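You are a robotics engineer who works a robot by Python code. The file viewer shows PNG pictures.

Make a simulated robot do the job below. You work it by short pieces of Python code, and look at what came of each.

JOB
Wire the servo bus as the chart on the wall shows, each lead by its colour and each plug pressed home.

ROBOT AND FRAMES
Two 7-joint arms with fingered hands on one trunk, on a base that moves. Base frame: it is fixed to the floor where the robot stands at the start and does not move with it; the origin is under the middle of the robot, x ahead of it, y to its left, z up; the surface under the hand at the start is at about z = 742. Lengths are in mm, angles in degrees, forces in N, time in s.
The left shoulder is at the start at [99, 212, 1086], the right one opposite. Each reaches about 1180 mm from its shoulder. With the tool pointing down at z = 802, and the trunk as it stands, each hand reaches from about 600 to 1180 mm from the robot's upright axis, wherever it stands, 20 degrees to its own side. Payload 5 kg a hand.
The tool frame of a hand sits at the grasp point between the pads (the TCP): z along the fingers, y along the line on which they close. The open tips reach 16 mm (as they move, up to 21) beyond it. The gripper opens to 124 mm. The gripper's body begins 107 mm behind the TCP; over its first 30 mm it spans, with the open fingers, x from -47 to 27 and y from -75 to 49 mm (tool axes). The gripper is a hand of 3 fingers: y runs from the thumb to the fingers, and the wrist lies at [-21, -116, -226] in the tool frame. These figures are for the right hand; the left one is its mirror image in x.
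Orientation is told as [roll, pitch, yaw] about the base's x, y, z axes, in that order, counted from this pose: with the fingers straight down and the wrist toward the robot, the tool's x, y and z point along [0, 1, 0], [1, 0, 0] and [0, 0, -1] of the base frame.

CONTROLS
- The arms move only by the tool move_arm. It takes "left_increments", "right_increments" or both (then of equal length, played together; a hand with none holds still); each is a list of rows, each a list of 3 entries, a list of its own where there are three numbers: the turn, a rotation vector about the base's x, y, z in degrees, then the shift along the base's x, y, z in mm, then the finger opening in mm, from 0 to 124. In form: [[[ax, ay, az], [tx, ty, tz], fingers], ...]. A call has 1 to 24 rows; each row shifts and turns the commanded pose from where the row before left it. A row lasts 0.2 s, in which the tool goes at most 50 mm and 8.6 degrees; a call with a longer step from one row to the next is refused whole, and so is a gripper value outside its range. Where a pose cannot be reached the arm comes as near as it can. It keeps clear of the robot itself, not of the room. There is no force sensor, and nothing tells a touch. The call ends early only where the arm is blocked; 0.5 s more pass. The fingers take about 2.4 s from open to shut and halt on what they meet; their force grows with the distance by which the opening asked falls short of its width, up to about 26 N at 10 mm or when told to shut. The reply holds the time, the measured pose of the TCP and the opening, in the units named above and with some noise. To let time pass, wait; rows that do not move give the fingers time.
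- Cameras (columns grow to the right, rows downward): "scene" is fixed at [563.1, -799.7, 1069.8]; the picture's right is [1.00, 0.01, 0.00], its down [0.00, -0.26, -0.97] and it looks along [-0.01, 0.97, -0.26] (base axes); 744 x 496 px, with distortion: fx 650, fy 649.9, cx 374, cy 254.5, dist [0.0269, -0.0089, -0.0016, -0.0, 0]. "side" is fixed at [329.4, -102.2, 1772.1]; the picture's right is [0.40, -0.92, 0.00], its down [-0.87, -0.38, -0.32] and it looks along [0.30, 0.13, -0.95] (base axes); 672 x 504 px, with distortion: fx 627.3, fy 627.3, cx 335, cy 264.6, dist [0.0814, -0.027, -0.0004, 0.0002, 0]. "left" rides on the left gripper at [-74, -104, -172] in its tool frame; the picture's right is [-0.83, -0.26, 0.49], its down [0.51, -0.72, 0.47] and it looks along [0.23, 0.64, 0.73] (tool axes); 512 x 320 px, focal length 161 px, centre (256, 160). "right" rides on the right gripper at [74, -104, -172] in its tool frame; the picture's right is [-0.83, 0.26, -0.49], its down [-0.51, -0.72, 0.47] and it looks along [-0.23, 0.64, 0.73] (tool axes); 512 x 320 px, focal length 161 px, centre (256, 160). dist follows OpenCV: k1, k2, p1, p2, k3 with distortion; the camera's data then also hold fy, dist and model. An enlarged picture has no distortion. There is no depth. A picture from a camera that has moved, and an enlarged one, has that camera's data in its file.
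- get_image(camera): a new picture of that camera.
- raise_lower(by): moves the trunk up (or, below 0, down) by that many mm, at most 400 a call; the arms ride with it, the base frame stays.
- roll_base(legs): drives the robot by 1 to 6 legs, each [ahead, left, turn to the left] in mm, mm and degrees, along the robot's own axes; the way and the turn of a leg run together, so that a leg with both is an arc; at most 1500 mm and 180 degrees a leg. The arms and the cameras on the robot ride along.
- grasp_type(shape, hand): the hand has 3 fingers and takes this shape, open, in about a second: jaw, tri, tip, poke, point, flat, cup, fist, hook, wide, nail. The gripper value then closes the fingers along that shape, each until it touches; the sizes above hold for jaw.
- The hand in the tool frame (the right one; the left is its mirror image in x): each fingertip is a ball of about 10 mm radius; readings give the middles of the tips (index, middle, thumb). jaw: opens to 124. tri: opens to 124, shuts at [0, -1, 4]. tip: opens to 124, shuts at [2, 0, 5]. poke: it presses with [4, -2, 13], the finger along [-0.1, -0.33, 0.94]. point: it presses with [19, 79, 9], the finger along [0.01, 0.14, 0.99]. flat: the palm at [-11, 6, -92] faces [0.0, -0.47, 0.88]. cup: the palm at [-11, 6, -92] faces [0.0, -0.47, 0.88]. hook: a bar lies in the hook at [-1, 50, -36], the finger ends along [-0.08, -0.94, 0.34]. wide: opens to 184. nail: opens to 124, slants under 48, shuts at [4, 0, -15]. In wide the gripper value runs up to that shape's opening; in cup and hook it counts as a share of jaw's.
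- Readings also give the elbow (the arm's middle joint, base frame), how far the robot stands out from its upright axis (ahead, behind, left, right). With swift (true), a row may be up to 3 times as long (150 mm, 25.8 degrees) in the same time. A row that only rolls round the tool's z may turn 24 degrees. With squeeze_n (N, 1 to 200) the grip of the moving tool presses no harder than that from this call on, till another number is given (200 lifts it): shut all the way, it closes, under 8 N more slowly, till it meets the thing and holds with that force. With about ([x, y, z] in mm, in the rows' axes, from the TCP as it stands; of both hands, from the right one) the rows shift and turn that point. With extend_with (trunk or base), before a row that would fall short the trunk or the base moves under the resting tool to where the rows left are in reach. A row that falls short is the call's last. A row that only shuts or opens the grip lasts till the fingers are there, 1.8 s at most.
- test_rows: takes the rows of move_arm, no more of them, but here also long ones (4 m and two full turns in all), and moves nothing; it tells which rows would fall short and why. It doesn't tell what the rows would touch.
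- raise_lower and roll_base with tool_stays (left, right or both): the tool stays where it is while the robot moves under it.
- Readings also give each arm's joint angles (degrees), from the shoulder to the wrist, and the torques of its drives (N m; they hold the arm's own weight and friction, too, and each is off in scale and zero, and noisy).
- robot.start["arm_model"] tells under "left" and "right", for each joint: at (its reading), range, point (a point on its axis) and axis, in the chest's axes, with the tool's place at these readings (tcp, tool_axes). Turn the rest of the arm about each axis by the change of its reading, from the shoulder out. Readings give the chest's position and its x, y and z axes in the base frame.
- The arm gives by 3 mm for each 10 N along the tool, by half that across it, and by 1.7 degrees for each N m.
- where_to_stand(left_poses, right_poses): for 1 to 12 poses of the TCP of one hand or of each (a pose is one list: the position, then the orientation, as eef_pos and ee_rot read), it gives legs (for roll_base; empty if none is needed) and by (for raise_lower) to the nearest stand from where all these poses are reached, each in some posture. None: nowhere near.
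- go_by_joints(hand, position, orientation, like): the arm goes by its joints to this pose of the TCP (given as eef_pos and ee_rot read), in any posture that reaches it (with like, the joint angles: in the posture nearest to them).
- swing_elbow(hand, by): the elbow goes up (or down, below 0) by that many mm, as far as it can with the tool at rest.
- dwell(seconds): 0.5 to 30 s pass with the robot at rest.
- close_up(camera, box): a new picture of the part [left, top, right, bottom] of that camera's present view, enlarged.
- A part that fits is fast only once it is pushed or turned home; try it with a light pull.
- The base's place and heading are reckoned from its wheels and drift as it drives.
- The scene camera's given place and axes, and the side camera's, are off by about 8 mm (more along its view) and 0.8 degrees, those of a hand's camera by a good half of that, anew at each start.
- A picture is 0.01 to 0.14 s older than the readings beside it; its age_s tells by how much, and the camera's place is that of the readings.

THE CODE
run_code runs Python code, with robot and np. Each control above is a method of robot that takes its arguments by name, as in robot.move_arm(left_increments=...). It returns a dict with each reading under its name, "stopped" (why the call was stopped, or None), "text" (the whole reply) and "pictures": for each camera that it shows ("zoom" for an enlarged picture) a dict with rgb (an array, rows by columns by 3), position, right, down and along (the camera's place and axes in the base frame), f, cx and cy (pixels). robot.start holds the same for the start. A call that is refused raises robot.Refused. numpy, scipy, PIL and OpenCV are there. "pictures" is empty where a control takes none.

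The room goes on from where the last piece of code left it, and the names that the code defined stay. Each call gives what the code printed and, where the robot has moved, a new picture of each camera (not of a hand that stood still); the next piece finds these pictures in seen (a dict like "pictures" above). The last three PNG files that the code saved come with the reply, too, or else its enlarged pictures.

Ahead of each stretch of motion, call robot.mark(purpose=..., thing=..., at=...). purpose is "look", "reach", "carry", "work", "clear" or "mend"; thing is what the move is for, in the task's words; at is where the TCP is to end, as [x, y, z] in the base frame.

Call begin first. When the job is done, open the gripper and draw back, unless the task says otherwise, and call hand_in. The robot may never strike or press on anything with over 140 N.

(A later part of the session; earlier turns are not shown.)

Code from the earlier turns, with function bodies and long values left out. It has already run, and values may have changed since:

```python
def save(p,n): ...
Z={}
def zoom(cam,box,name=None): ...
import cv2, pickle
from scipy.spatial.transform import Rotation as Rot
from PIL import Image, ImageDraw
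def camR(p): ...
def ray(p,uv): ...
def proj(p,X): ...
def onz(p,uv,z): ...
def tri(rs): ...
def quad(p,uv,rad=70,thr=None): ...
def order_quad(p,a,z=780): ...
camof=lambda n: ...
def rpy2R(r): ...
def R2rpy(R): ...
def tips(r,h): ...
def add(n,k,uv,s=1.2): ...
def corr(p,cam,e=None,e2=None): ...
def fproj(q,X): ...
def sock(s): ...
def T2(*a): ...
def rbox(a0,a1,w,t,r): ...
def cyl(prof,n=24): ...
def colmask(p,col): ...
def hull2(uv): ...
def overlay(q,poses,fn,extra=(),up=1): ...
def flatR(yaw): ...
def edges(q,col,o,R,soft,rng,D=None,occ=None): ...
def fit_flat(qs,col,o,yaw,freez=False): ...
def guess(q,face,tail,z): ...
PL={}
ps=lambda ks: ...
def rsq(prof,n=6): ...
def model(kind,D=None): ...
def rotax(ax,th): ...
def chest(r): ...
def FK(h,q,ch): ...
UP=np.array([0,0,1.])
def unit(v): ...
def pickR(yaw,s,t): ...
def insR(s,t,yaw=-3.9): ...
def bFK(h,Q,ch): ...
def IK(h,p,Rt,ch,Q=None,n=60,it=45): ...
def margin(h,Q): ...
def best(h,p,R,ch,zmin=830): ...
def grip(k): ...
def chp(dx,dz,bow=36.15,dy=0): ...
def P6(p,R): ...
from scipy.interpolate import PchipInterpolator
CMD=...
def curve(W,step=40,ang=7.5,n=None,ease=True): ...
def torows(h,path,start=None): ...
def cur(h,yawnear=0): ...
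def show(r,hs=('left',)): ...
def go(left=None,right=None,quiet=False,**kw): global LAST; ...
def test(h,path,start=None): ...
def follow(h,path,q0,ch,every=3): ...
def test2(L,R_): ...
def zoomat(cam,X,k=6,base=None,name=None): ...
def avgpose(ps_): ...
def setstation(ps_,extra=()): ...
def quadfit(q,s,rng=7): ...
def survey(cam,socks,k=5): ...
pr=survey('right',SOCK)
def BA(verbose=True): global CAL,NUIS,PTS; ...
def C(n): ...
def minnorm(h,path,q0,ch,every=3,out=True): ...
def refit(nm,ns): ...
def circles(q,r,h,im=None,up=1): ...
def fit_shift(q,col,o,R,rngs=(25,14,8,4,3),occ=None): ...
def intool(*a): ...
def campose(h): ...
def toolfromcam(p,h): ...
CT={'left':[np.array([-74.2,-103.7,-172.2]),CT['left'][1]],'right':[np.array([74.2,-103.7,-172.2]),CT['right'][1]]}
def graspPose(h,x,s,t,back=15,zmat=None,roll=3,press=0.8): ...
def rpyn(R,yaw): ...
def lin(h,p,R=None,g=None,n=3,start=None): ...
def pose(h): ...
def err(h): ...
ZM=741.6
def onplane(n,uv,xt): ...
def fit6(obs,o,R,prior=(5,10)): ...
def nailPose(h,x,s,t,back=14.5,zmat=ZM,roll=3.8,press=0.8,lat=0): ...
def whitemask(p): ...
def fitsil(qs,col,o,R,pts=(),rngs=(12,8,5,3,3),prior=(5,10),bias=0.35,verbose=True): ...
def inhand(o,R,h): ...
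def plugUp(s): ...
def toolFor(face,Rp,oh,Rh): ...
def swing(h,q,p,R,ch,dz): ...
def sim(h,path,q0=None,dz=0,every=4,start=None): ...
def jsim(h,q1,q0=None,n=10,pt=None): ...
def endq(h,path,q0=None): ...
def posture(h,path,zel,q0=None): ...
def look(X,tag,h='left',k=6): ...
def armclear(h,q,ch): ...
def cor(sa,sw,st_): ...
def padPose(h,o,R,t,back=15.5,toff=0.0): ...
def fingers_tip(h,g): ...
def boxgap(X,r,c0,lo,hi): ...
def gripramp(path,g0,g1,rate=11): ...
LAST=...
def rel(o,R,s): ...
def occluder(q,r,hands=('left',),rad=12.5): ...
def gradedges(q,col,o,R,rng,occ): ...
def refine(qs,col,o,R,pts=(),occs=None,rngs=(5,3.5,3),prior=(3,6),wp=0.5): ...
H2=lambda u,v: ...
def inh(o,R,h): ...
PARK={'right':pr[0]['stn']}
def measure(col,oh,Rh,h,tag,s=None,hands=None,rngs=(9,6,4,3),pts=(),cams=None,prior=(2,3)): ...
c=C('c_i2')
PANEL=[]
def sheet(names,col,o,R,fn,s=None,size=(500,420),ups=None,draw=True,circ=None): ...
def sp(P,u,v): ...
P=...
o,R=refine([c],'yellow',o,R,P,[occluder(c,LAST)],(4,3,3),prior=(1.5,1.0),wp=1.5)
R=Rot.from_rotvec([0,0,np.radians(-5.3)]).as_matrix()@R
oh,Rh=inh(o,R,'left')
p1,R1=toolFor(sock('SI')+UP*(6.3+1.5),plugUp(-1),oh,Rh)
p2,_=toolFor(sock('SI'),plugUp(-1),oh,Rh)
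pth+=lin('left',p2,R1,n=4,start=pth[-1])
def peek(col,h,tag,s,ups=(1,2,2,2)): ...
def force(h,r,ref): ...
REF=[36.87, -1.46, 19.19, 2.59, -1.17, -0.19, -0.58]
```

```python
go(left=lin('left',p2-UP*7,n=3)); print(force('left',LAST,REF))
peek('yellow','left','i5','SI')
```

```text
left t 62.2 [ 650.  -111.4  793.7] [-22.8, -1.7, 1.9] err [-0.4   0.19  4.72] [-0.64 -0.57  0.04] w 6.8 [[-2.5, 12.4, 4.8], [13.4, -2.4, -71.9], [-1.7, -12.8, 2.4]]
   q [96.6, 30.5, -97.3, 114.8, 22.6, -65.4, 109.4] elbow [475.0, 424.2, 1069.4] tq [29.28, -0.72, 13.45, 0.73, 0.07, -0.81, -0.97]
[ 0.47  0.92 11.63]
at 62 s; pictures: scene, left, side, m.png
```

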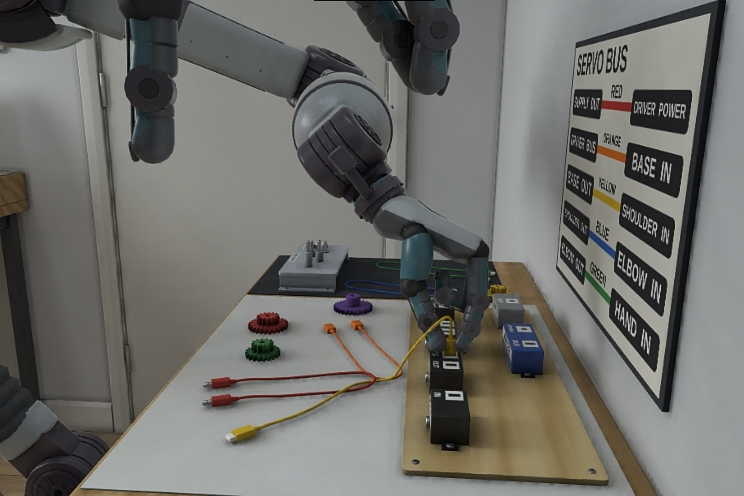

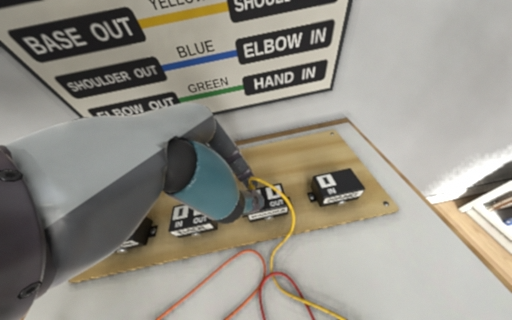

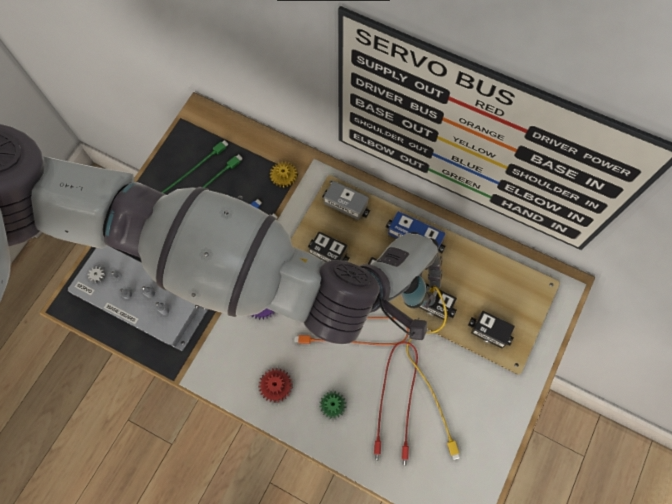

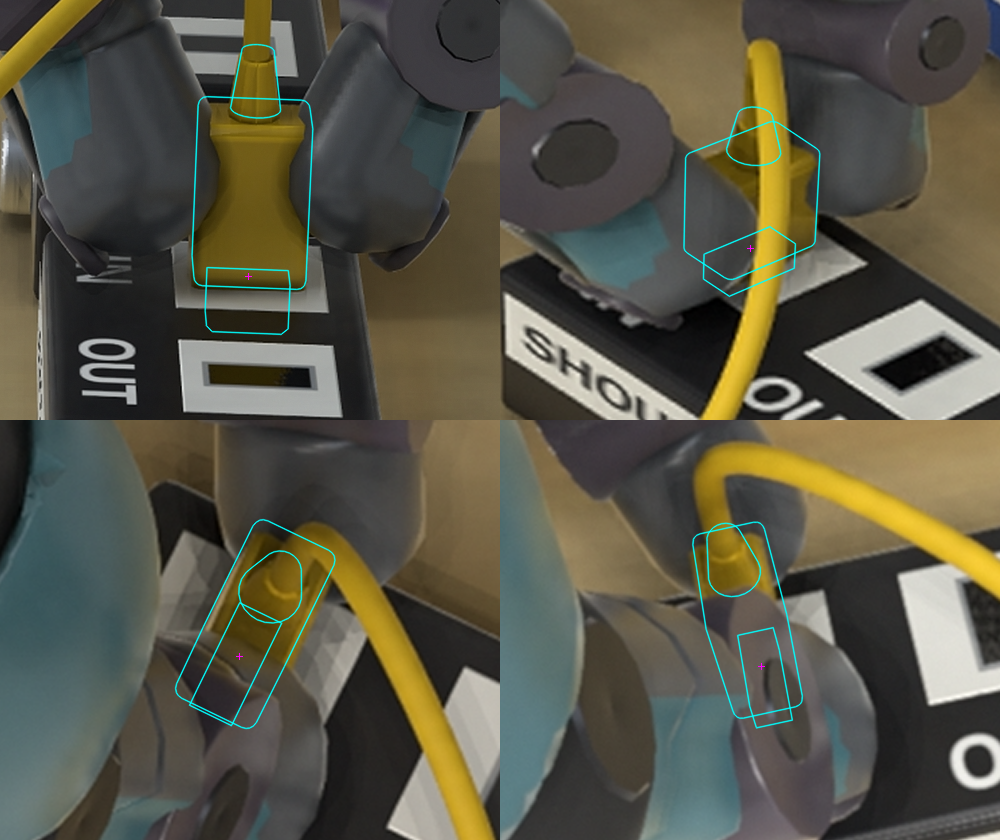

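```python
robot.mark(purpose='work',thing='yellow lead plug, light pull',at=(p2+UP*1.5).round(0).tolist())
go(left=lin('left',p2+UP*1.5,n=3)); print(force('left',LAST,REF))
peek('yellow','left','i6','SI')
```

```text
left t 63.1 [ 650.4 -111.1  796.5] [-22.5, -1.4, 2.0] err [ 0.    0.49 -0.98] [-0.35 -0.26  0.15] w 6.2 [[-2.5, 12.4, 4.8], [13.4, -2.4, -71.9], [-1.7, -12.8, 2.4]]
   q [96.7, 30.5, -97.1, 115.0, 23.1, -65.8, 109.1] elbow [472.8, 424.2, 1067.6] tq [39.71, -1.53, 22.03, 4.07, -1.59, 0.18, -0.5]
[ 1.21 -1.33 -6.03]
at 63 s; pictures: scene, side, m.png
```

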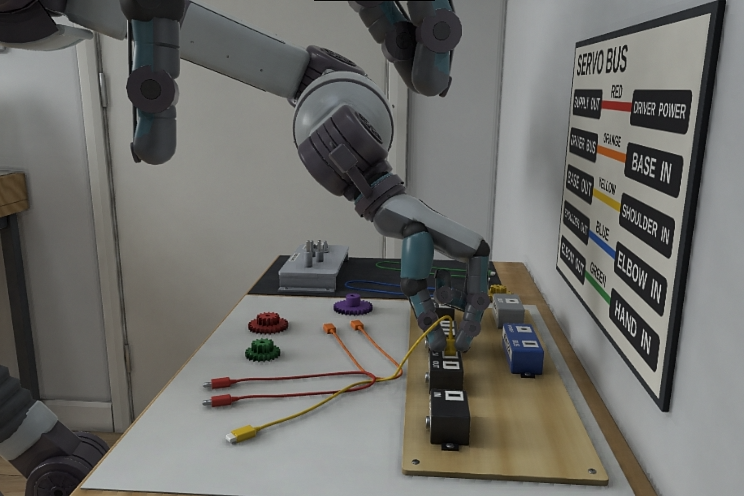

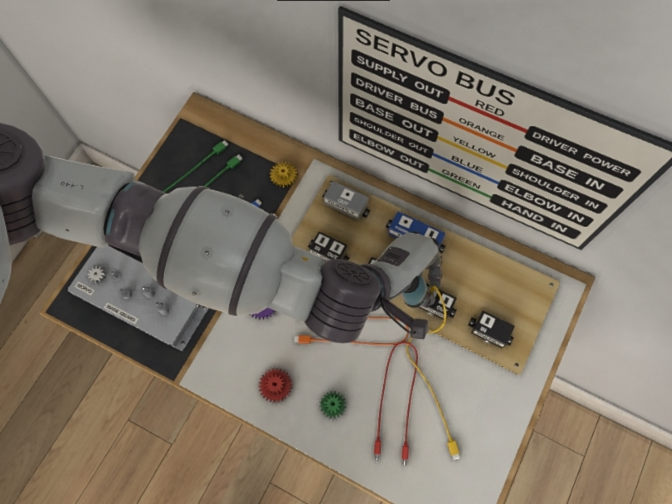

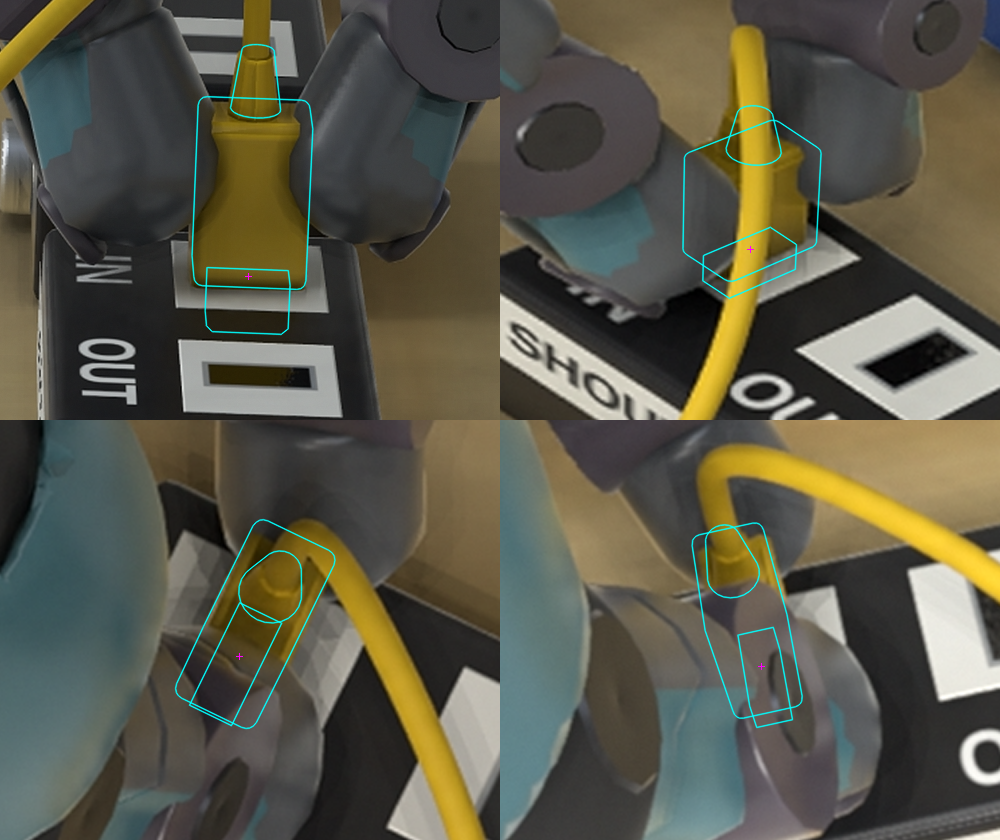

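```python
def Rpl(yaw,pitch=0): return Rot.from_euler('ZY',[yaw,pitch],degrees=True).as_matrix()
def holdPose(h,o,R,beta=0,front=3.0):
    """the helper's pinch across the plug's thickness at its front, thumb on top"""
    a,w,tt=R.T; z=-(a*np.cos(np.radians(beta))+w*np.sin(np.radians(beta))); y=-tt; Rt=np.array([np.cross(y,z),y,z]).T
    m=1 if h=='left' else -1
    return o-a*front-Rt@np.array([-1.2*m,-0.5,4.6]),Rt
ch=chest(LAST)
def fam(h,p,R,n=150,top=3):
    Q,P=IK(h,p,R,ch,n=n)
    if not len(Q): print('   none'); return
    k=Q[:,0]>-10; Q,P=Q[k],P[k]; m=margin(h,Q)
    for sgn in(-1,1):
        kk=np.where((np.sign(Q[:,5])==sgn)&(P[:,3,2]>880))[0]
        if len(kk): i=kk[m[kk].argmax()]; print('   ',int(m[i]),Q[i].round(0),P[i,3].round(0),P[i,5].round(0))
for o_,yaw in(((520,-160,885),-110),((520,-160,885),-90),((560,220,890),-70),((560,220,890),-90)):
    R=Rpl(yaw,15); print(o_,yaw,'B right',R2rpy(holdPose('right',np.array(o_),R)[1])); fam('right',*holdPose('right',np.array(o_),R))
    print('  A left first'); fam('left',*padPose('left',np.array(o_),R,25)); print('  A left final'); fam('left',*padPose('left',np.array(o_),R,75))
print(LAST['right_joint angles'])
```

```text
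(520, -160, 885) -110 B right [180.  75.  70.]
    17 [ 40.  78. -49. 126. 139. -20.  91.] [ 124. -674. 1110.] [ 414. -386.  938.]
    17 [ 102.   80. -117.  126.    2.   15. -129.] [ 183. -677. 1181.] [ 414. -386.  938.]
  A left first
    30 [ 122.    8. -108.   92.  130.  -84. -128.] [ 553.  246. 1251.] [ 640. -168. 1119.]
    30 [ 122.    8. -108.   92.  -50.   85.   52.] [ 553.  246. 1249.] [ 640. -168. 1120.]
  A left final
    18 [  83.   22.  -66.   92.  124.  -94. -153.] [456. 360. 978.] [ 698.   -9. 1023.]
    40 [ 111.   24. -105.   92.  -28.   75.    6.] [ 522.  373. 1164.] [ 698.   -8. 1023.]
(520, -160, 885) -90 B right [180.  75.  90.]
    28 [ 34.  66. -30. 116. 127. -53.  96.] [ 129. -641. 1021.] [ 497. -409.  938.]
    28 [  86.   76.  -93.  116.  -27.   40. -105.] [ 203. -667. 1146.] [ 497. -409.  938.]
  A left first
    37 [ 117.   14. -102.   97.  126.  -77. -109.] [ 547.  297. 1211.] [ 635. -127. 1120.]
    37 [ 119.   14. -104.   97.  -52.   75.   70.] [ 548.  294. 1226.] [ 635. -127. 1120.]
  A left final
    33 [  71.   27.  -56.  105.  113.  -80. -138.] [392. 400. 922.] [ 635.   43. 1023.]
    39 [ 87.  33. -77. 105. -53.  66.  33.] [ 441.  442. 1021.] [ 635.   43. 1023.]
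(560, 220, 890) -70 B right [-180.   75.  110.]
    44 [ 82.  30. -79. 100. 119. -46. 110.] [ 428. -418.  978.] [624. -22. 943.]
    44 [  98.   30. -100.  100.  -37.   34.  -86.] [ 481. -419. 1078.] [624. -22. 943.]
  A left first
    20 [ 136.   54. -126.  109.  133.  -75. -126.] [ 373.  581. 1301.] [ 657.  290. 1124.]
    33 [ 123.   58. -110.  109.  -54.   82.   59.] [ 360.  598. 1242.] [ 657.  290. 1125.]
  A left final
    19 [  46.   58.  -22.  106.  127.  -89. -152.] [188. 612. 989.] [ 599.  450. 1028.]
    37 [ 68.  71. -55. 106. -40.  77.  16.] [ 211.  653. 1100.] [ 599.  450. 1028.]
(560, 220, 890) -90 B right [180.  75.  90.]
    31 [ 100.   33. -106.  112.  106.   -7.  137.] [ 471. -443. 1086.] [538. -29. 943.]
    31 [ 107.   31. -115.  112.   27.    2. -140.] [ 493. -427. 1133.] [537. -29. 943.]
  A left first
    17 [ 113.   54.  -96.  106.  119.  -97. -131.] [ 383.  578. 1197.] [ 675.  253. 1124.]
    22 [ 122.   53. -108.  106.  -57.   92.   46.] [ 391.  573. 1240.] [ 675.  253. 1125.]
  A left final
    7 [  67.   58.  -45.   96.  132. -103. -164.] [ 270.  602. 1028.] [ 675.  423. 1028.]
    29 [ 120.   62. -117.   96.  -26.   85.   -7.] [ 327.  620. 1219.] [ 675.  423. 1028.]
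[8.3, 56.7, 43.4, 138.9, 63.3, -76.7, 19.2]
at 63 s; pictures: none, as the robot has not moved
```

```python
PARKP={'right':(pr[0]['position'].copy(),camR(pr[0]),pr[0]['stn'])}
def findflat(nm,xy,yaw,z=ZM+4,cams=('side','scene'),k=9):
    col=PL[nm][0]; qs=[]
    X=np.array([*xy,z])-flatR(yaw)[:,0]*8
    for cam in cams:
        n=cam.replace('scene','c')[0]+'_'+nm; zoomat(cam,X,k,name=n); qs.append(C(n))
    x=np.array([*xy,z,yaw],float)
    # coarse search by overlap of the colour mask
    q=qs[0]; m=colmask(q,col).astype(np.float32); best_=None
    for dy in np.arange(-24,25,4):
        R=flatR(yaw+dy); T=np.zeros_like(m)
        uv=fproj(q,x[:3]+model(col)[0]@R.T); T=cv2.fillConvexPoly(T,np.round(uv[hull2(uv)]).astype(np.int32),1.)
        uv2=fproj(q,x[:3]+model(col)[2]@R.T); T=cv2.fillConvexPoly(T,np.round(uv2[hull2(uv2)]).astype(np.int32),1.)
        T=T-0.6*(cv2.dilate(T,np.ones((15,15)))-T); ys,xs=np.nonzero(T); x0,y0=xs.min(),ys.min(); Tc=T[y0:ys.max()+1,x0:xs.max()+1]
        sc_=cv2.matchTemplate(m,Tc,cv2.TM_CCORR); yy,xx=np.mgrid[:sc_.shape[0],:sc_.shape[1]]; sc_=sc_*(np.hypot(xx-x0,yy-y0)<110)
        j=np.unravel_index(sc_.argmax(),sc_.shape)
        if best_ is None or sc_[j]>best_[0]: best_=(sc_[j],dy,j[1]-x0,j[0]-y0)
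    o=onz(q,fproj(q,x[:3])[0]+best_[2:],z)
    x,mm,sd,n=fit_flat(qs,col,o,yaw+best_[1],len(qs)>1); PL[nm]=(col,x); print(nm,x,round(mm,2),round(sd,2),n)
    sheet([cam.replace('scene','c')[0]+'_'+nm for cam in cams],col,x[:3],flatR(x[3]),'f_%s.png'%nm,size=(400,300),ups=[1]*len(cams)); return x
x=findflat('Y1',(436,-238),-132)
tcp,Rg=nailPose('left',x,-1,22,back=16,roll=3.8); e=rpyn(Rg,-216); print(tcp,e)
p0=CMD['left'][0]
rel_=[(p0,CMD['left'][1],22)]+lin('left',p0+[0,22,60],g=22,n=3,start=(p0,CMD['left'][1],22))
W=[[*rel_[-1][0],*rpyn(rel_[-1][1],0),22],[590,-110,880,-5,0,-80,22],[490,-190,840,15,-2,-180,22],[*(tcp+UP*20),*e,22]]
pthA=curve(W,step=35,ang=8.3); print(len(pthA)); sim('left',rel_+pthA+lin('left',tcp,Rg,start=pthA[-1]),every=6)
HO=(np.array([515,-165,880.]),Rpl(-112,15))
pB,RB=holdPose('right',*HO); wait=pB-RB[:,2]*40+[-25,-215,55]; print(pB,wait)
def slerp_path(h,pts_,R1,g1,n,start=None):
    p0,R0_,g0=start or CMD[h]; P=np.array([p0]+list(pts_)); u=np.r_[0,np.cumsum(np.linalg.norm(np.diff(P,axis=0),axis=1)+1e-3)]; f=PchipInterpolator(u/u[-1],P)
    w=np.ones(n); w[0]=.6; w[-1]=.45; s=np.cumsum(w)/w.sum(); rv=Rot.from_matrix(R1@R0_.T).as_rotvec(); print('turn',np.degrees(np.linalg.norm(rv)).round())
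    return [(f(k),Rot.from_rotvec(rv*k).as_matrix()@R0_,g0+(g1-g0)*min(1,k*1.5)) for k in s]
pthB=slerp_path('right',[wait],RB,20,24); qB=sim('right',pthB,every=6); sim('right',lin('right',pB,RB,n=8,start=pthB[-1]),q0=qB)
```

```text
Y1 [ 433.8  -242.32  745.6  -141.11] 0.86 0.69 213
[ 441.1  -234.33  740.56] [  22.     -3.8  -231.11]
30
0 [ 650. -112.  797.] [ 97.  30. -97. 115.  24. -66. 109.] elb [ 476.  423. 1071.] wr [527. -11. 996.] (140, 243)
6 [637. -91. 868.] [108.  36. -99. 118.  42. -54.  85.] elb [ 478.  461. 1151.] wr [ 554.   31. 1075.] (218, 224)
12 [ 601. -105.  879.] [ 122.   31. -111.  112.   81.  -34.   20.] elb [ 503.  429. 1243.] wr [ 603.   22. 1100.] (240, 175)
18 [ 557. -131.  874.] [ 116.   26. -103.  107.  109.  -46.  -46.] elb [ 520.  390. 1203.] wr [ 617.  -30. 1100.] (240, 157)
24 [ 507. -175.  851.] [108.  17. -97.  99. 118. -67. -94.] elb [ 536.  316. 1144.] wr [ 616. -114. 1073.] (213, 152)
30 [ 460. -217.  799.] [ 103.    2.  -99.   86.  119.  -90. -135.] elb [ 537.  194. 1102.] wr [ 597. -235. 1012.] (152, 160)
36 [ 441. -234.  741.] [ 100.   -6. -104.   77.  114.  -99. -153.] elb [ 521.  127. 1074.] wr [ 573. -295.  950.] (94, 177)
worst (table, wall, joint) [ 94. 152.  16.]
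[ 513.36 -165.86  879.1 ] [ 473.88 -416.69  923.75]
turn 150.0
0 [ 519. -449. 1056.] [  9.  57.  43. 138.  65. -78.  22.] elb [  21. -627.  995.] wr [ 357. -490. 1248.] (349, 386)
6 [ 507. -440. 1021.] [ 11.  58.  40. 129.  78. -87.  47.] elb [  32. -628.  994.] wr [ 398. -540. 1228.] (343, 341)
12 [ 495. -432.  986.] [ 11.  53.  37. 120.  92. -91.  69.] elb [  21. -606.  960.] wr [ 416. -600. 1160.] (309, 319)
18 [ 483. -423.  950.] [  7.  44.  37. 114. 104. -92.  91.] elb [ -14. -561.  912.] wr [ 398. -637. 1057.] (260, 335)
23 [ 474. -417.  924.] [  3.  37.  37. 112. 112. -88. 108.] elb [ -53. -515.  880.] wr [ 361. -638.  977.] (221, 371)
worst (table, wall, joint) [221. 319.   6.]
0 [ 479. -383.  918.] [  4.  35.  34. 115. 110. -86. 110.] elb [ -53. -505.  871.] wr [ 367. -605.  971.] (198, 368)
4 [ 500. -249.  894.] [  7.  30.  21. 124.  98. -76. 116.] elb [ -42. -465.  838.] wr [ 388. -471.  947.] (110, 356)
7 [ 513. -166.  879.] [ 10.  27.  11. 127.  88. -71. 121.] elb [ -24. -435.  816.] wr [ 401. -388.  933.] (69, 349)
worst (table, wall, joint) [ 69. 349.  17.]
at 63 s; pictures: f_Y1.png
```

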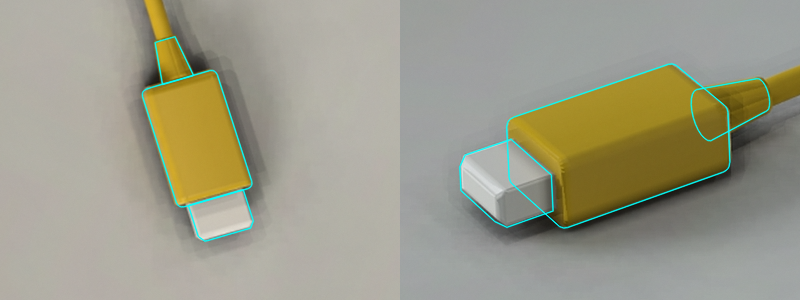

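```python
o,R=refine([C('s_Y1'),C('c_Y1')],'yellow',x[:3],flatR(x[3])); print(o,Rot.from_matrix(R).as_euler('xyz',degrees=True))
wait=np.array([430,-420,1010.])
pthB=slerp_path('right',[wait],RB,20,24); qB=sim('right',pthB,every=12); sim('right',lin('right',pB,RB,n=8,start=pthB[-1]),q0=qB,every=8)
robot.mark(purpose='clear',thing='yellow lead plug',at=rel_[-1][0].round(0).tolist())
go(left=rel_)
peek('yellow','left','i7','SI')
```

```text
n [163, 216] med 0.23 sd [0.02 0.03 0.02 0.21 0.2  0.17]
[ 433.89 -241.99  745.56] [  -0.03   -0.14 -141.64]
turn 150.0
0 [ 518. -449. 1059.] [  9.  57.  44. 138.  65. -79.  22.] elb [  21. -627.  995.] wr [ 356. -490. 1251.] (350, 387)
12 [ 471. -434. 1033.] [ 10.  54.  44. 123.  96. -96.  73.] elb [  18. -612.  970.] wr [ 392. -602. 1207.] (339, 343)
23 [ 430. -420. 1010.] [  0.  37.  48. 120. 118. -92. 117.] elb [ -74. -522.  894.] wr [ 317. -642. 1063.] (279, 415)
worst (table, wall, joint) [279. 342.   6.]
0 [ 441. -386.  993.] [  1.  36.  44. 123. 114. -89. 117.] elb [ -72. -511.  884.] wr [ 329. -608. 1046.] (250, 406)
7 [ 513. -166.  879.] [ 10.  27.  11. 127.  88. -72. 121.] elb [ -24. -431.  814.] wr [ 401. -388.  933.] (69, 349)
worst (table, wall, joint) [ 69. 349.  16.]
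left t 65.4 [649.9 -89.7 858. ] [-22.6, -1.5, 2.0] err [-0.5  -0.11  0.52] [-0.45 -0.36  0.15] w 22.8 [[-1.4, 21.4, 5.1], [12.4, -3.7, -56.9], [0.6, -22.0, 3.2]]
   q [100.6, 34.0, -94.4, 119.9, 28.8, -68.1, 106.9] elbow [471.1, 451.3, 1106.2] tq [36.49, -1.36, 19.26, 1.52, -1.08, 0.02, -0.65]
at 65 s; pictures: scene, left, side, m.png
```

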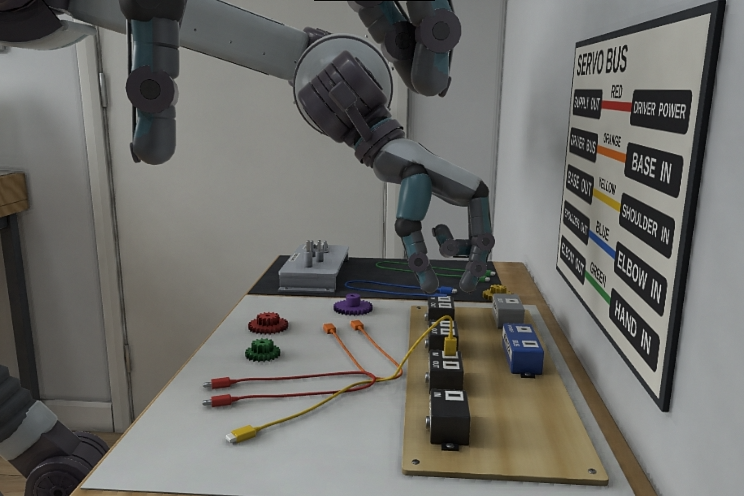

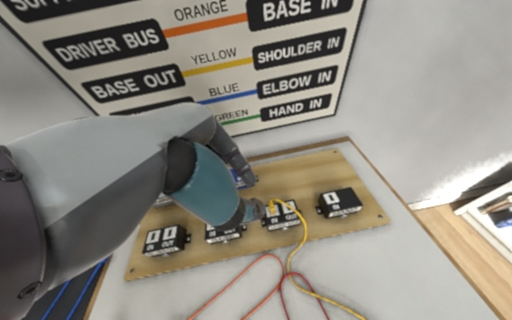

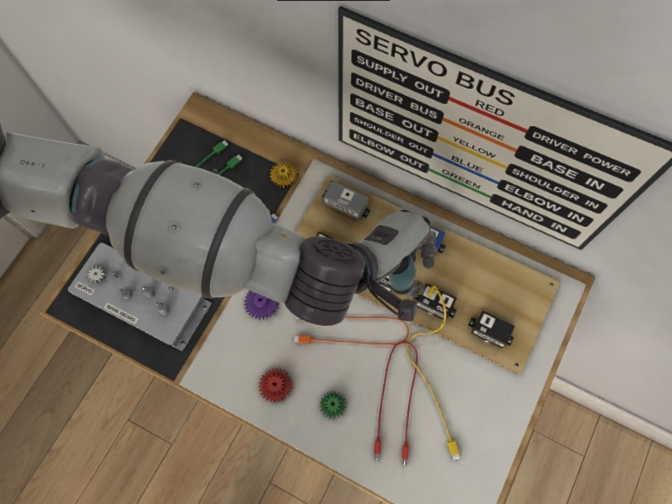

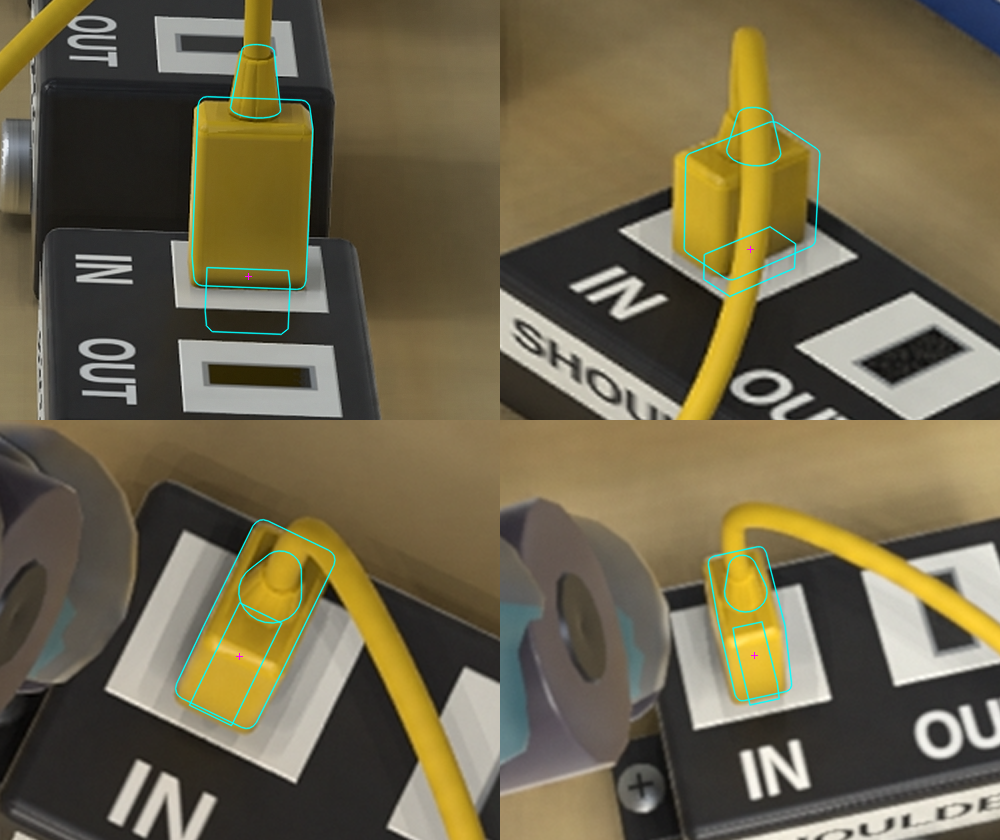

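```python
PL['Y1']=('yellow',np.array([433.89,-241.99,745.56,-141.64])); x=PL['Y1'][1]
tcp,Rg=nailPose('left',x,-1,22,back=16,roll=3.8); e=rpyn(Rg,-216)
W=[cur('left',0),[590,-110,880,-5,0,-80,22],[490,-190,840,15,-2,-180,22],[*(tcp+UP*18),*e,22]]
pthA=gripramp(curve(W,step=35,ang=8.3),116,21,8); pthB=gripramp(slerp_path('right',[wait],RB,20,24),116,20,8)
t=test2(pthA,pthB); print(len(pthA),t)
def shape(h,s):
    global LAST
    LAST=robot.grasp_type(shape=s,hand=h); CMD[h][2]=LAST[h+'_gripper_width']
    if LAST['stopped']: print(LAST['stopped'])
if 'fall short' not in t:
    robot.mark(purpose='reach',thing='yellow lead, second plug',at=tcp.round(0).tolist())
    shape('left','nail'); shape('right','tip')
    go(left=pthA,right=pthB)
    zoomat('scene',tcp+UP*8,6,name='c_p'); q=C('c_p'); Image.fromarray(circles(q,LAST,'left',overlay(q,ps(['Y1']),None))).save('a.png')
```

```text
turn 150.0
30 every row is in reach
left fingertips at the last pose, as now bent (base frame): [[428.0, -217.0, 756.0], [453.0, -234.0, 817.0], [454.0, -251.0, 755.0]]
right fingertips at the last pose, as now bent (base frame): [[447.0, -403.0, 942.0], [425.0, -392.0, 941.0], [425.0, -435.0, 1080.0]]
left t 72.7 [ 484.  -197.   835.5] [15.9, -2.3, 172.4] err [ 1.02 -0.94  1.82] [ 0.24  0.07 -0.33] w 20.4 [[-5.3, 20.7, -13.4], [12.4, -3.7, -56.9], [-3.2, -21.0, -16.4]]
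   q [104.8, 10.1, -95.9, 93.3, 118.9, -80.5, -114.3] elbow [538.3, 262.2, 1115.8] tq [40.21, -4.84, 19.08, 0.2, 1.25, -0.77, -0.5]
right t 72.7 [ 429.7 -418.9 1007.7] [-179.0, 75.3, 68.6] err [-0.3  1.1 -2.3] [-0.18  0.35 -0.37] w 19.8 [[2.2, 19.8, 4.8], [-12.9, -3.6, -56.6], [0.0, -21.1, 4.1]]
   q [-0.2, 37.3, 47.7, 120.3, 117.3, -91.4, 116.8] elbow [-74.6, -522.8, 896.9] tq [3.12, 23.22, 10.39, 11.27, 1.37, 0.49, -0.16]
left t 74.4 [ 437.7 -233.2  757.7] [21.9, -4.0, 128.4] err [-3.56  0.86 -0.86] [0.22 0.05 0.03] w 20.4 [[-5.3, 20.7, -13.4], [12.4, -3.7, -56.9], [-3.2, -21.0, -16.4]]
   q [95.6, -4.8, -96.8, 78.7, 108.6, -104.8, -149.7] elbow [510.7, 137.1, 1045.4] tq [37.7, -9.96, 17.64, 1.66, 0.92, -1.39, -0.53]
right t 74.4 [ 429.5 -420.  1008.7] [-179.4, 75.3, 68.4] err [-0.5  0.  -1.3] [-0.22  0.25 -0.18] w 19.8 [[2.2, 19.8, 4.8], [-12.9, -3.6, -56.6], [0.0, -21.1, 4.1]]
   q [-0.1, 37.3, 47.6, 120.3, 117.3, -91.4, 116.6] elbow [-74.6, -522.8, 896.9] tq [2.2, 23.61, 10.67, 10.22, 1.23, 0.5, -0.18]
at 74 s; pictures: scene, right, left, side, a.png
```

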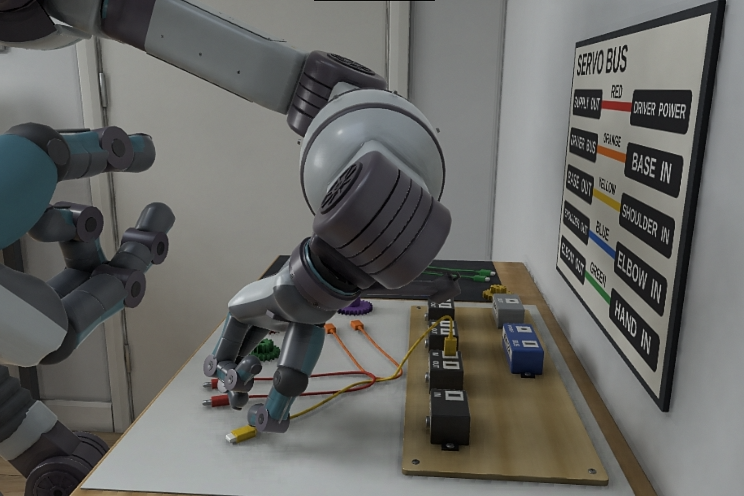

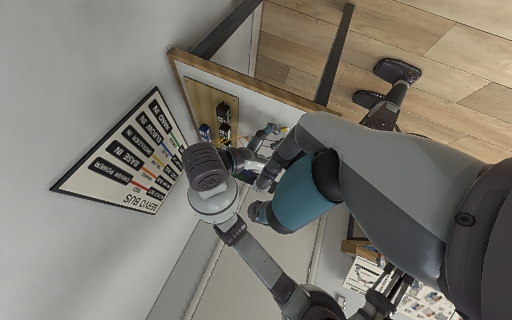

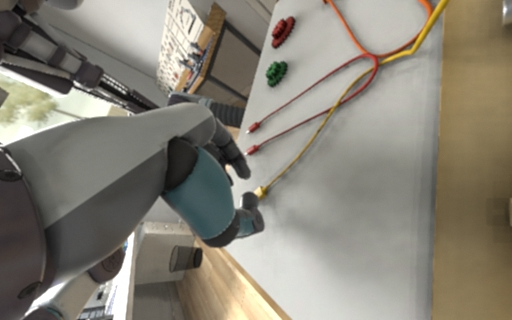

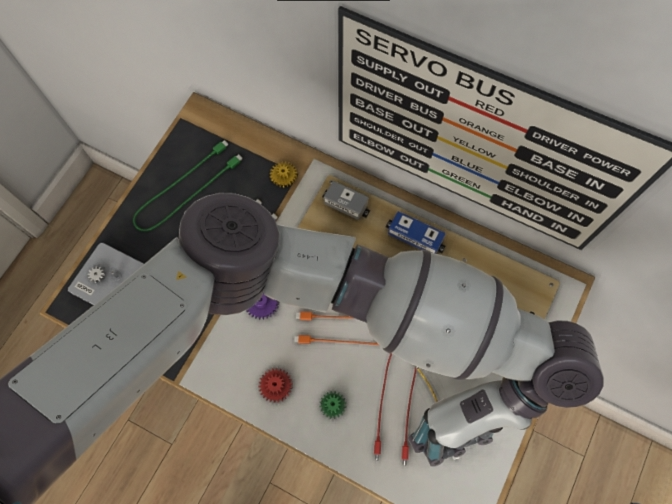

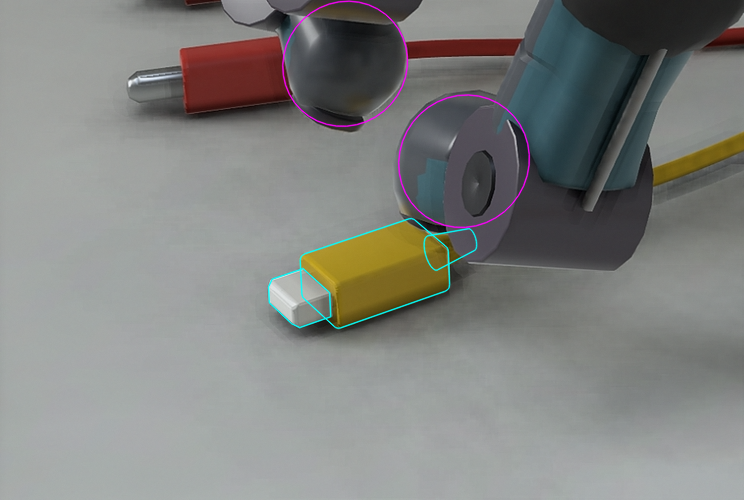

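```python
err('left'); err('right')
zoomat('scene',tcp+UP*8,6,name='c_p2'); q=C('c_p2')
Image.fromarray(circles(q,dict(LAST,left_eef_pos=CMD['left'][0],left_ee_rot=R2rpy(CMD['left'][1])),'left',overlay(q,ps(['Y1']),None))).save('a.png')
```

```text
left cam-pose [ 437.84 -233.8   758.57] err [-3.42  0.27  0.01] [ 0.45  0.14 -0.12]
right cam-pose [ 431.27 -420.38 1009.97] err [ 1.27 -0.38 -0.03] [-0.17  0.07 -0.16]
at 74 s; pictures: a.png
```

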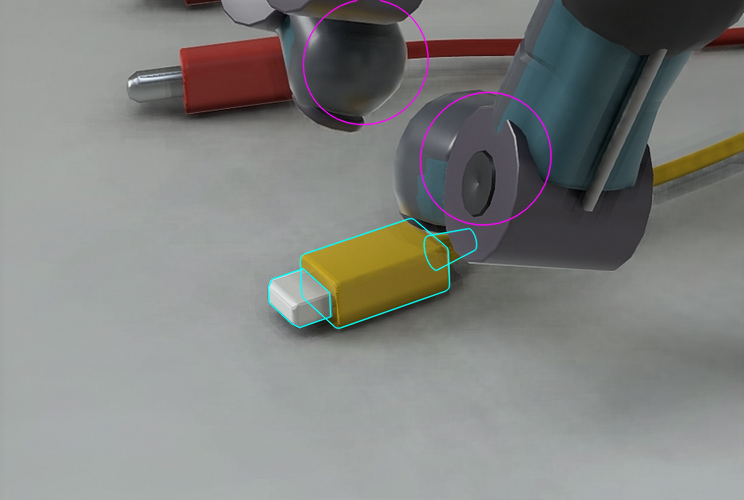

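```python
def meas(h):
    p,R=pose(h); return (p+np.array(LAST[h+'_eef_pos']))/2
off=np.array([-3.4,0.5,0])
go(left=lin('left',tcp+UP*5-off,n=2)); off=meas('left')-CMD['left'][0]; off[2]=0; print(off)
go(left=lin('left',tcp-off,n=2)); print(meas('left')-tcp)
zoomat('scene',tcp+UP*5,7,name='c_p3')
go(left=[(tcp-off,Rg,0)],squeeze_n=5)
zoomat('scene',tcp+UP*5,7,name='c_p4')
```

```text
left t 75.2 [ 443.7 -235.1  746. ] [21.8, -3.9, 128.5] err [-0.96 -0.54  0.44] [ 0.2  -0.09  0.13] w 20.4 [[-5.3, 20.7, -13.4], [12.4, -3.7, -56.9], [-3.2, -21.0, -16.4]]
   q [94.8, -5.3, -97.2, 77.0, 107.7, -104.7, -150.8] elbow [507.4, 130.0, 1039.4] tq [37.71, -10.38, 17.16, 1.92, 0.91, -1.33, -0.47]
[-1.18 -0.61  0.  ]
left t 75.9 [ 442.2 -232.7  741.5] [21.8, -4.0, 128.5] err [-0.24  0.75  0.94] [ 0.28 -0.03  0.13] w 20.4 [[-5.3, 20.7, -13.4], [12.4, -3.7, -56.9], [-3.2, -21.0, -16.4]]
   q [94.5, -5.1, -97.4, 77.1, 107.2, -104.5, -151.0] elbow [505.7, 134.2, 1038.3] tq [37.46, -9.95, 17.43, 1.88, 0.92, -1.38, -0.49]
[0.73 1.29 1.36]
left t 77.3 [ 442.3 -232.6  741.5] [21.8, -4.0, 128.6] err [-0.14  0.85  0.94] [ 0.28 -0.03  0.23] w 6.2 [[-5.7, 12.4, -13.9], [12.3, -4.1, -61.7], [-2.5, -16.0, -15.7]]
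   q [94.5, -5.0, -97.4, 77.1, 107.2, -104.5, -150.9] elbow [505.7, 134.2, 1038.3] tq [36.8, -10.65, 17.11, 1.49, 0.91, -1.39, -0.6]
at 77 s; pictures: scene, left, side, 306_zoom.png, 309_zoom.png
```

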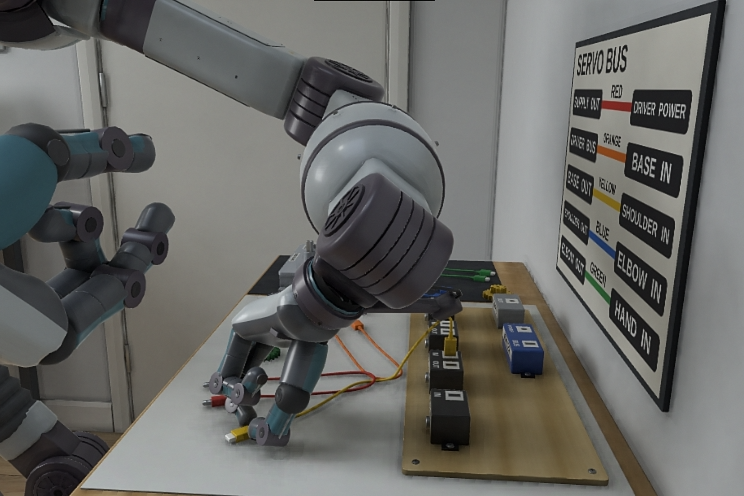

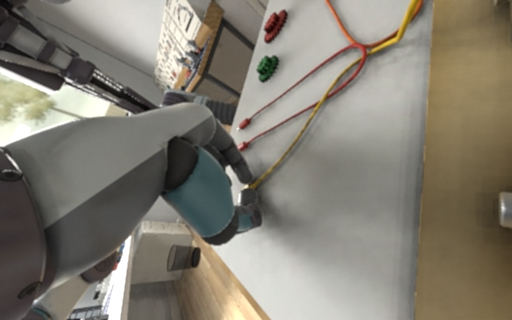

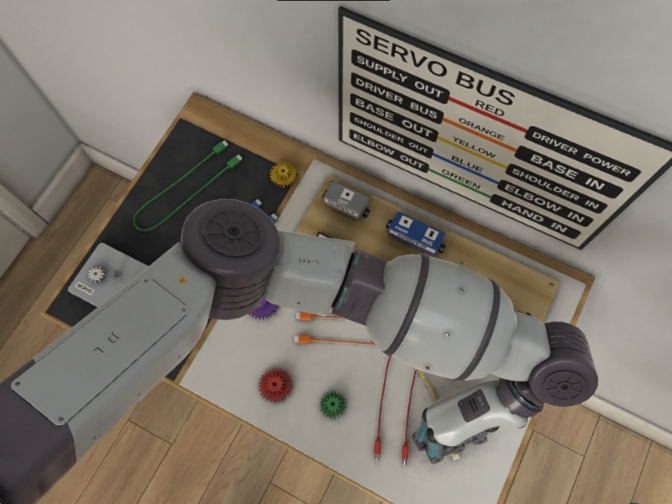

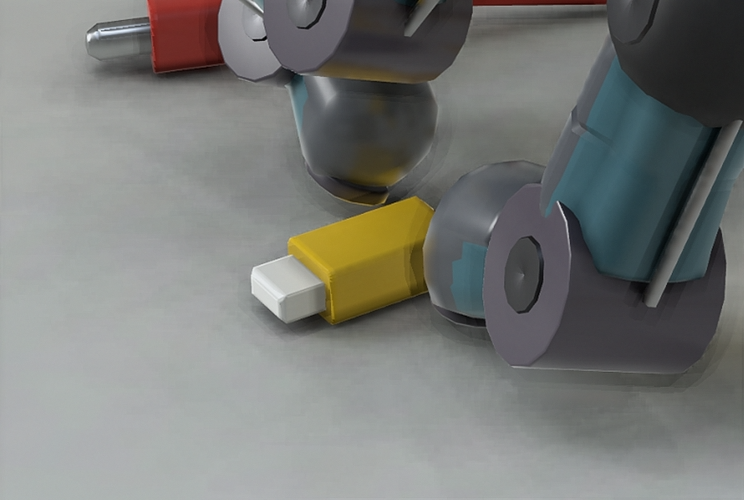

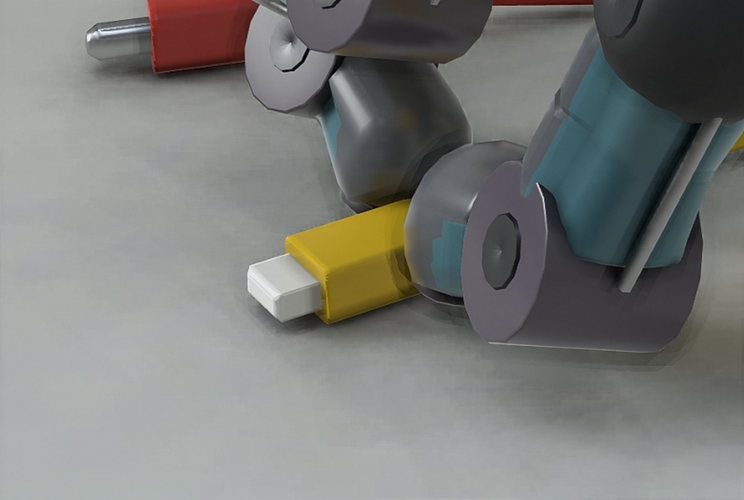

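```python
pa=np.array([442.2,-232.8,741.7]); oh=(x[:3]-UP*1.2-pa)@Rg; Rh=Rg.T@flatR(x[3])
HO=(np.array([512,-168,878.]),Rpl(-112,15))
pA,RA=toolFor(*HO,oh,Rh); pB,RB=holdPose('right',*HO); print(pA,R2rpy(RA))
p0=CMD['left'][0]
lift=[(p0+UP*8,Rg,0),(p0+UP*18+[1,1,0],Rg,0)]
pthA=lift+slerp_path('left',[p0+[25,22,75],pA],RA,0,8,start=lift[-1])
pthB=[tuple(CMD['right'])]*2+slerp_path('right',[pB-RB[:,2]*120+UP*45,pB-RB[:,2]*35],RB,20,10)
pthB=[(p,R,20) for p,R,g in pthB]
t=test2(pthA,pthB); print(t); print(test2(pthA,pthB+[(pB,RB,20)]))
if 'fall short' not in t:
    robot.mark(purpose='carry',thing='yellow lead, second plug',at=pA.round(0).tolist())
    go(left=pthA,right=pthB)
```

```text
[ 514.78 -155.65  878.59] [  6.97  -3.67 158.98]
turn 33.0
turn 0.0
every row is in reach
left fingertips at the last pose, as now bent (base frame): [[507.0, -144.0, 893.0], [521.0, -163.0, 943.0], [533.0, -157.0, 894.0]]
right fingertips at the last pose, as now bent (base frame): [[504.0, -191.0, 848.0], [465.0, -247.0, 856.0], [498.0, -201.0, 888.0]]
every row is in reach
left fingertips at the last pose, as now bent (base frame): [[507.0, -144.0, 893.0], [521.0, -163.0, 943.0], [533.0, -157.0, 894.0]]
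right fingertips at the last pose, as now bent (base frame): [[517.0, -160.0, 858.0], [478.0, -216.0, 865.0], [510.0, -170.0, 897.0]]
left t 80.1 [ 514.4 -155.2  878.7] [7.0, -4.0, 158.9] err [-0.38  0.45  0.11] [ 0.09  0.32 -0.08] w 6.1 [[-5.7, 12.4, -13.9], [12.4, -4.1, -63.6], [-3.0, -15.3, -15.4]]
   q [105.1, 7.0, -90.7, 88.4, 116.6, -101.8, -118.3] elbow [536.9, 232.9, 1124.0] tq [40.92, -4.79, 18.98, -0.11, 1.06, -1.13, -0.59]
right t 80.1 [ 497.8 -198.1  866.4] [-179.7, 75.1, 68.1] err [ 0.11  2.11 -1.64] [-0.06  0.11 -0.19] w 19.8 [[2.2, 19.8, 4.8], [-12.9, -3.6, -56.6], [0.0, -21.1, 4.1]]
   q [7.1, 25.0, 15.6, 125.5, 90.3, -75.0, 116.6] elbow [-46.5, -420.4, 815.8] tq [5.45, 14.55, 6.7, 16.19, 1.19, 0.53, -0.17]
at 80 s; pictures: scene, right, left, side
```

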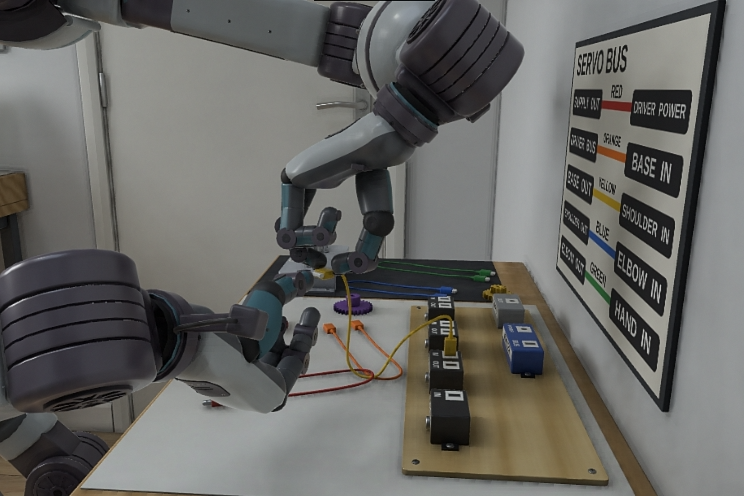

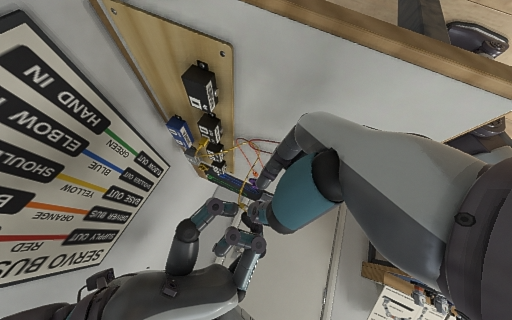

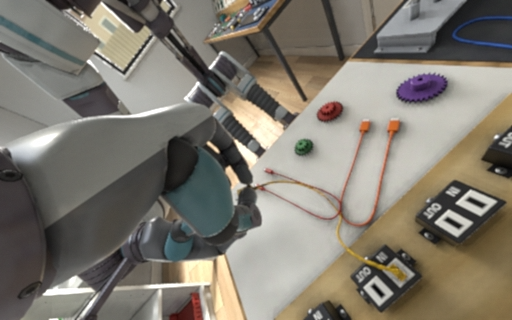

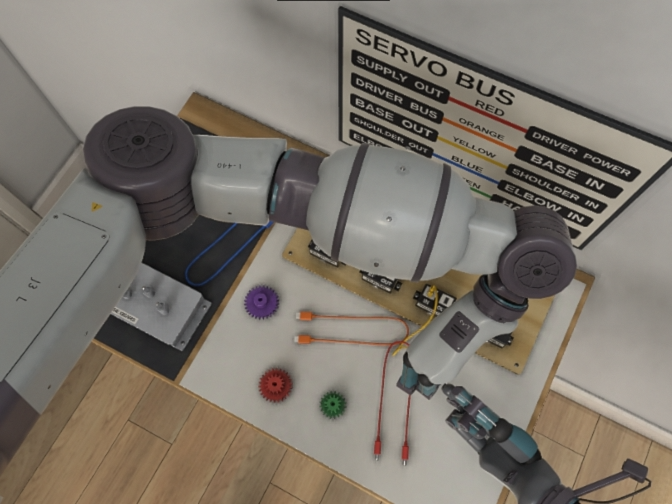

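```python
def bestpose(h):
    p,R=pose(h); p2,R2=np.array(LAST[h+'_eef_pos']),rpy2R(LAST[h+'_ee_rot'])
    return (p+p2)/2,Rot.from_matrix([R,R2]).mean().as_matrix()
def setcam(pic,h,p,R):
    pic['position']=p+R@CT[h][0]; Rc=CT[h][1]@R.T; u,s,vt=np.linalg.svd(Rc); pic['right'],pic['down'],pic['along']=u@vt; pic.pop('stn',None)
EST={}
def snap(X,tag,cams=('scene','right','side','left'),ks=None):
    names=[]
    for h in('left','right'): EST[h]=bestpose(h)
    for cam in cams:
        n={'scene':'c'}.get(cam,cam[0])+'_'+tag; zoomat(cam,X,(ks or {}).get(cam,{'scene':10,'side':9}.get(cam,7)),name=n); names.append(n)
        if cam in EST: setcam(Z[n],cam,*EST[cam])
    return names
o,R=HO; names=snap(o-R[:,0]*7,'h1')
sheet(names,'yellow',o,R,'m.png',ups=(1,2,1,2))
PANEL0=list(PANEL); sheet(names,'yellow',o,R,'n.png',ups=(1,2,1,2),draw=False)
```

```text
at 80 s; pictures: m.png, n.png
```

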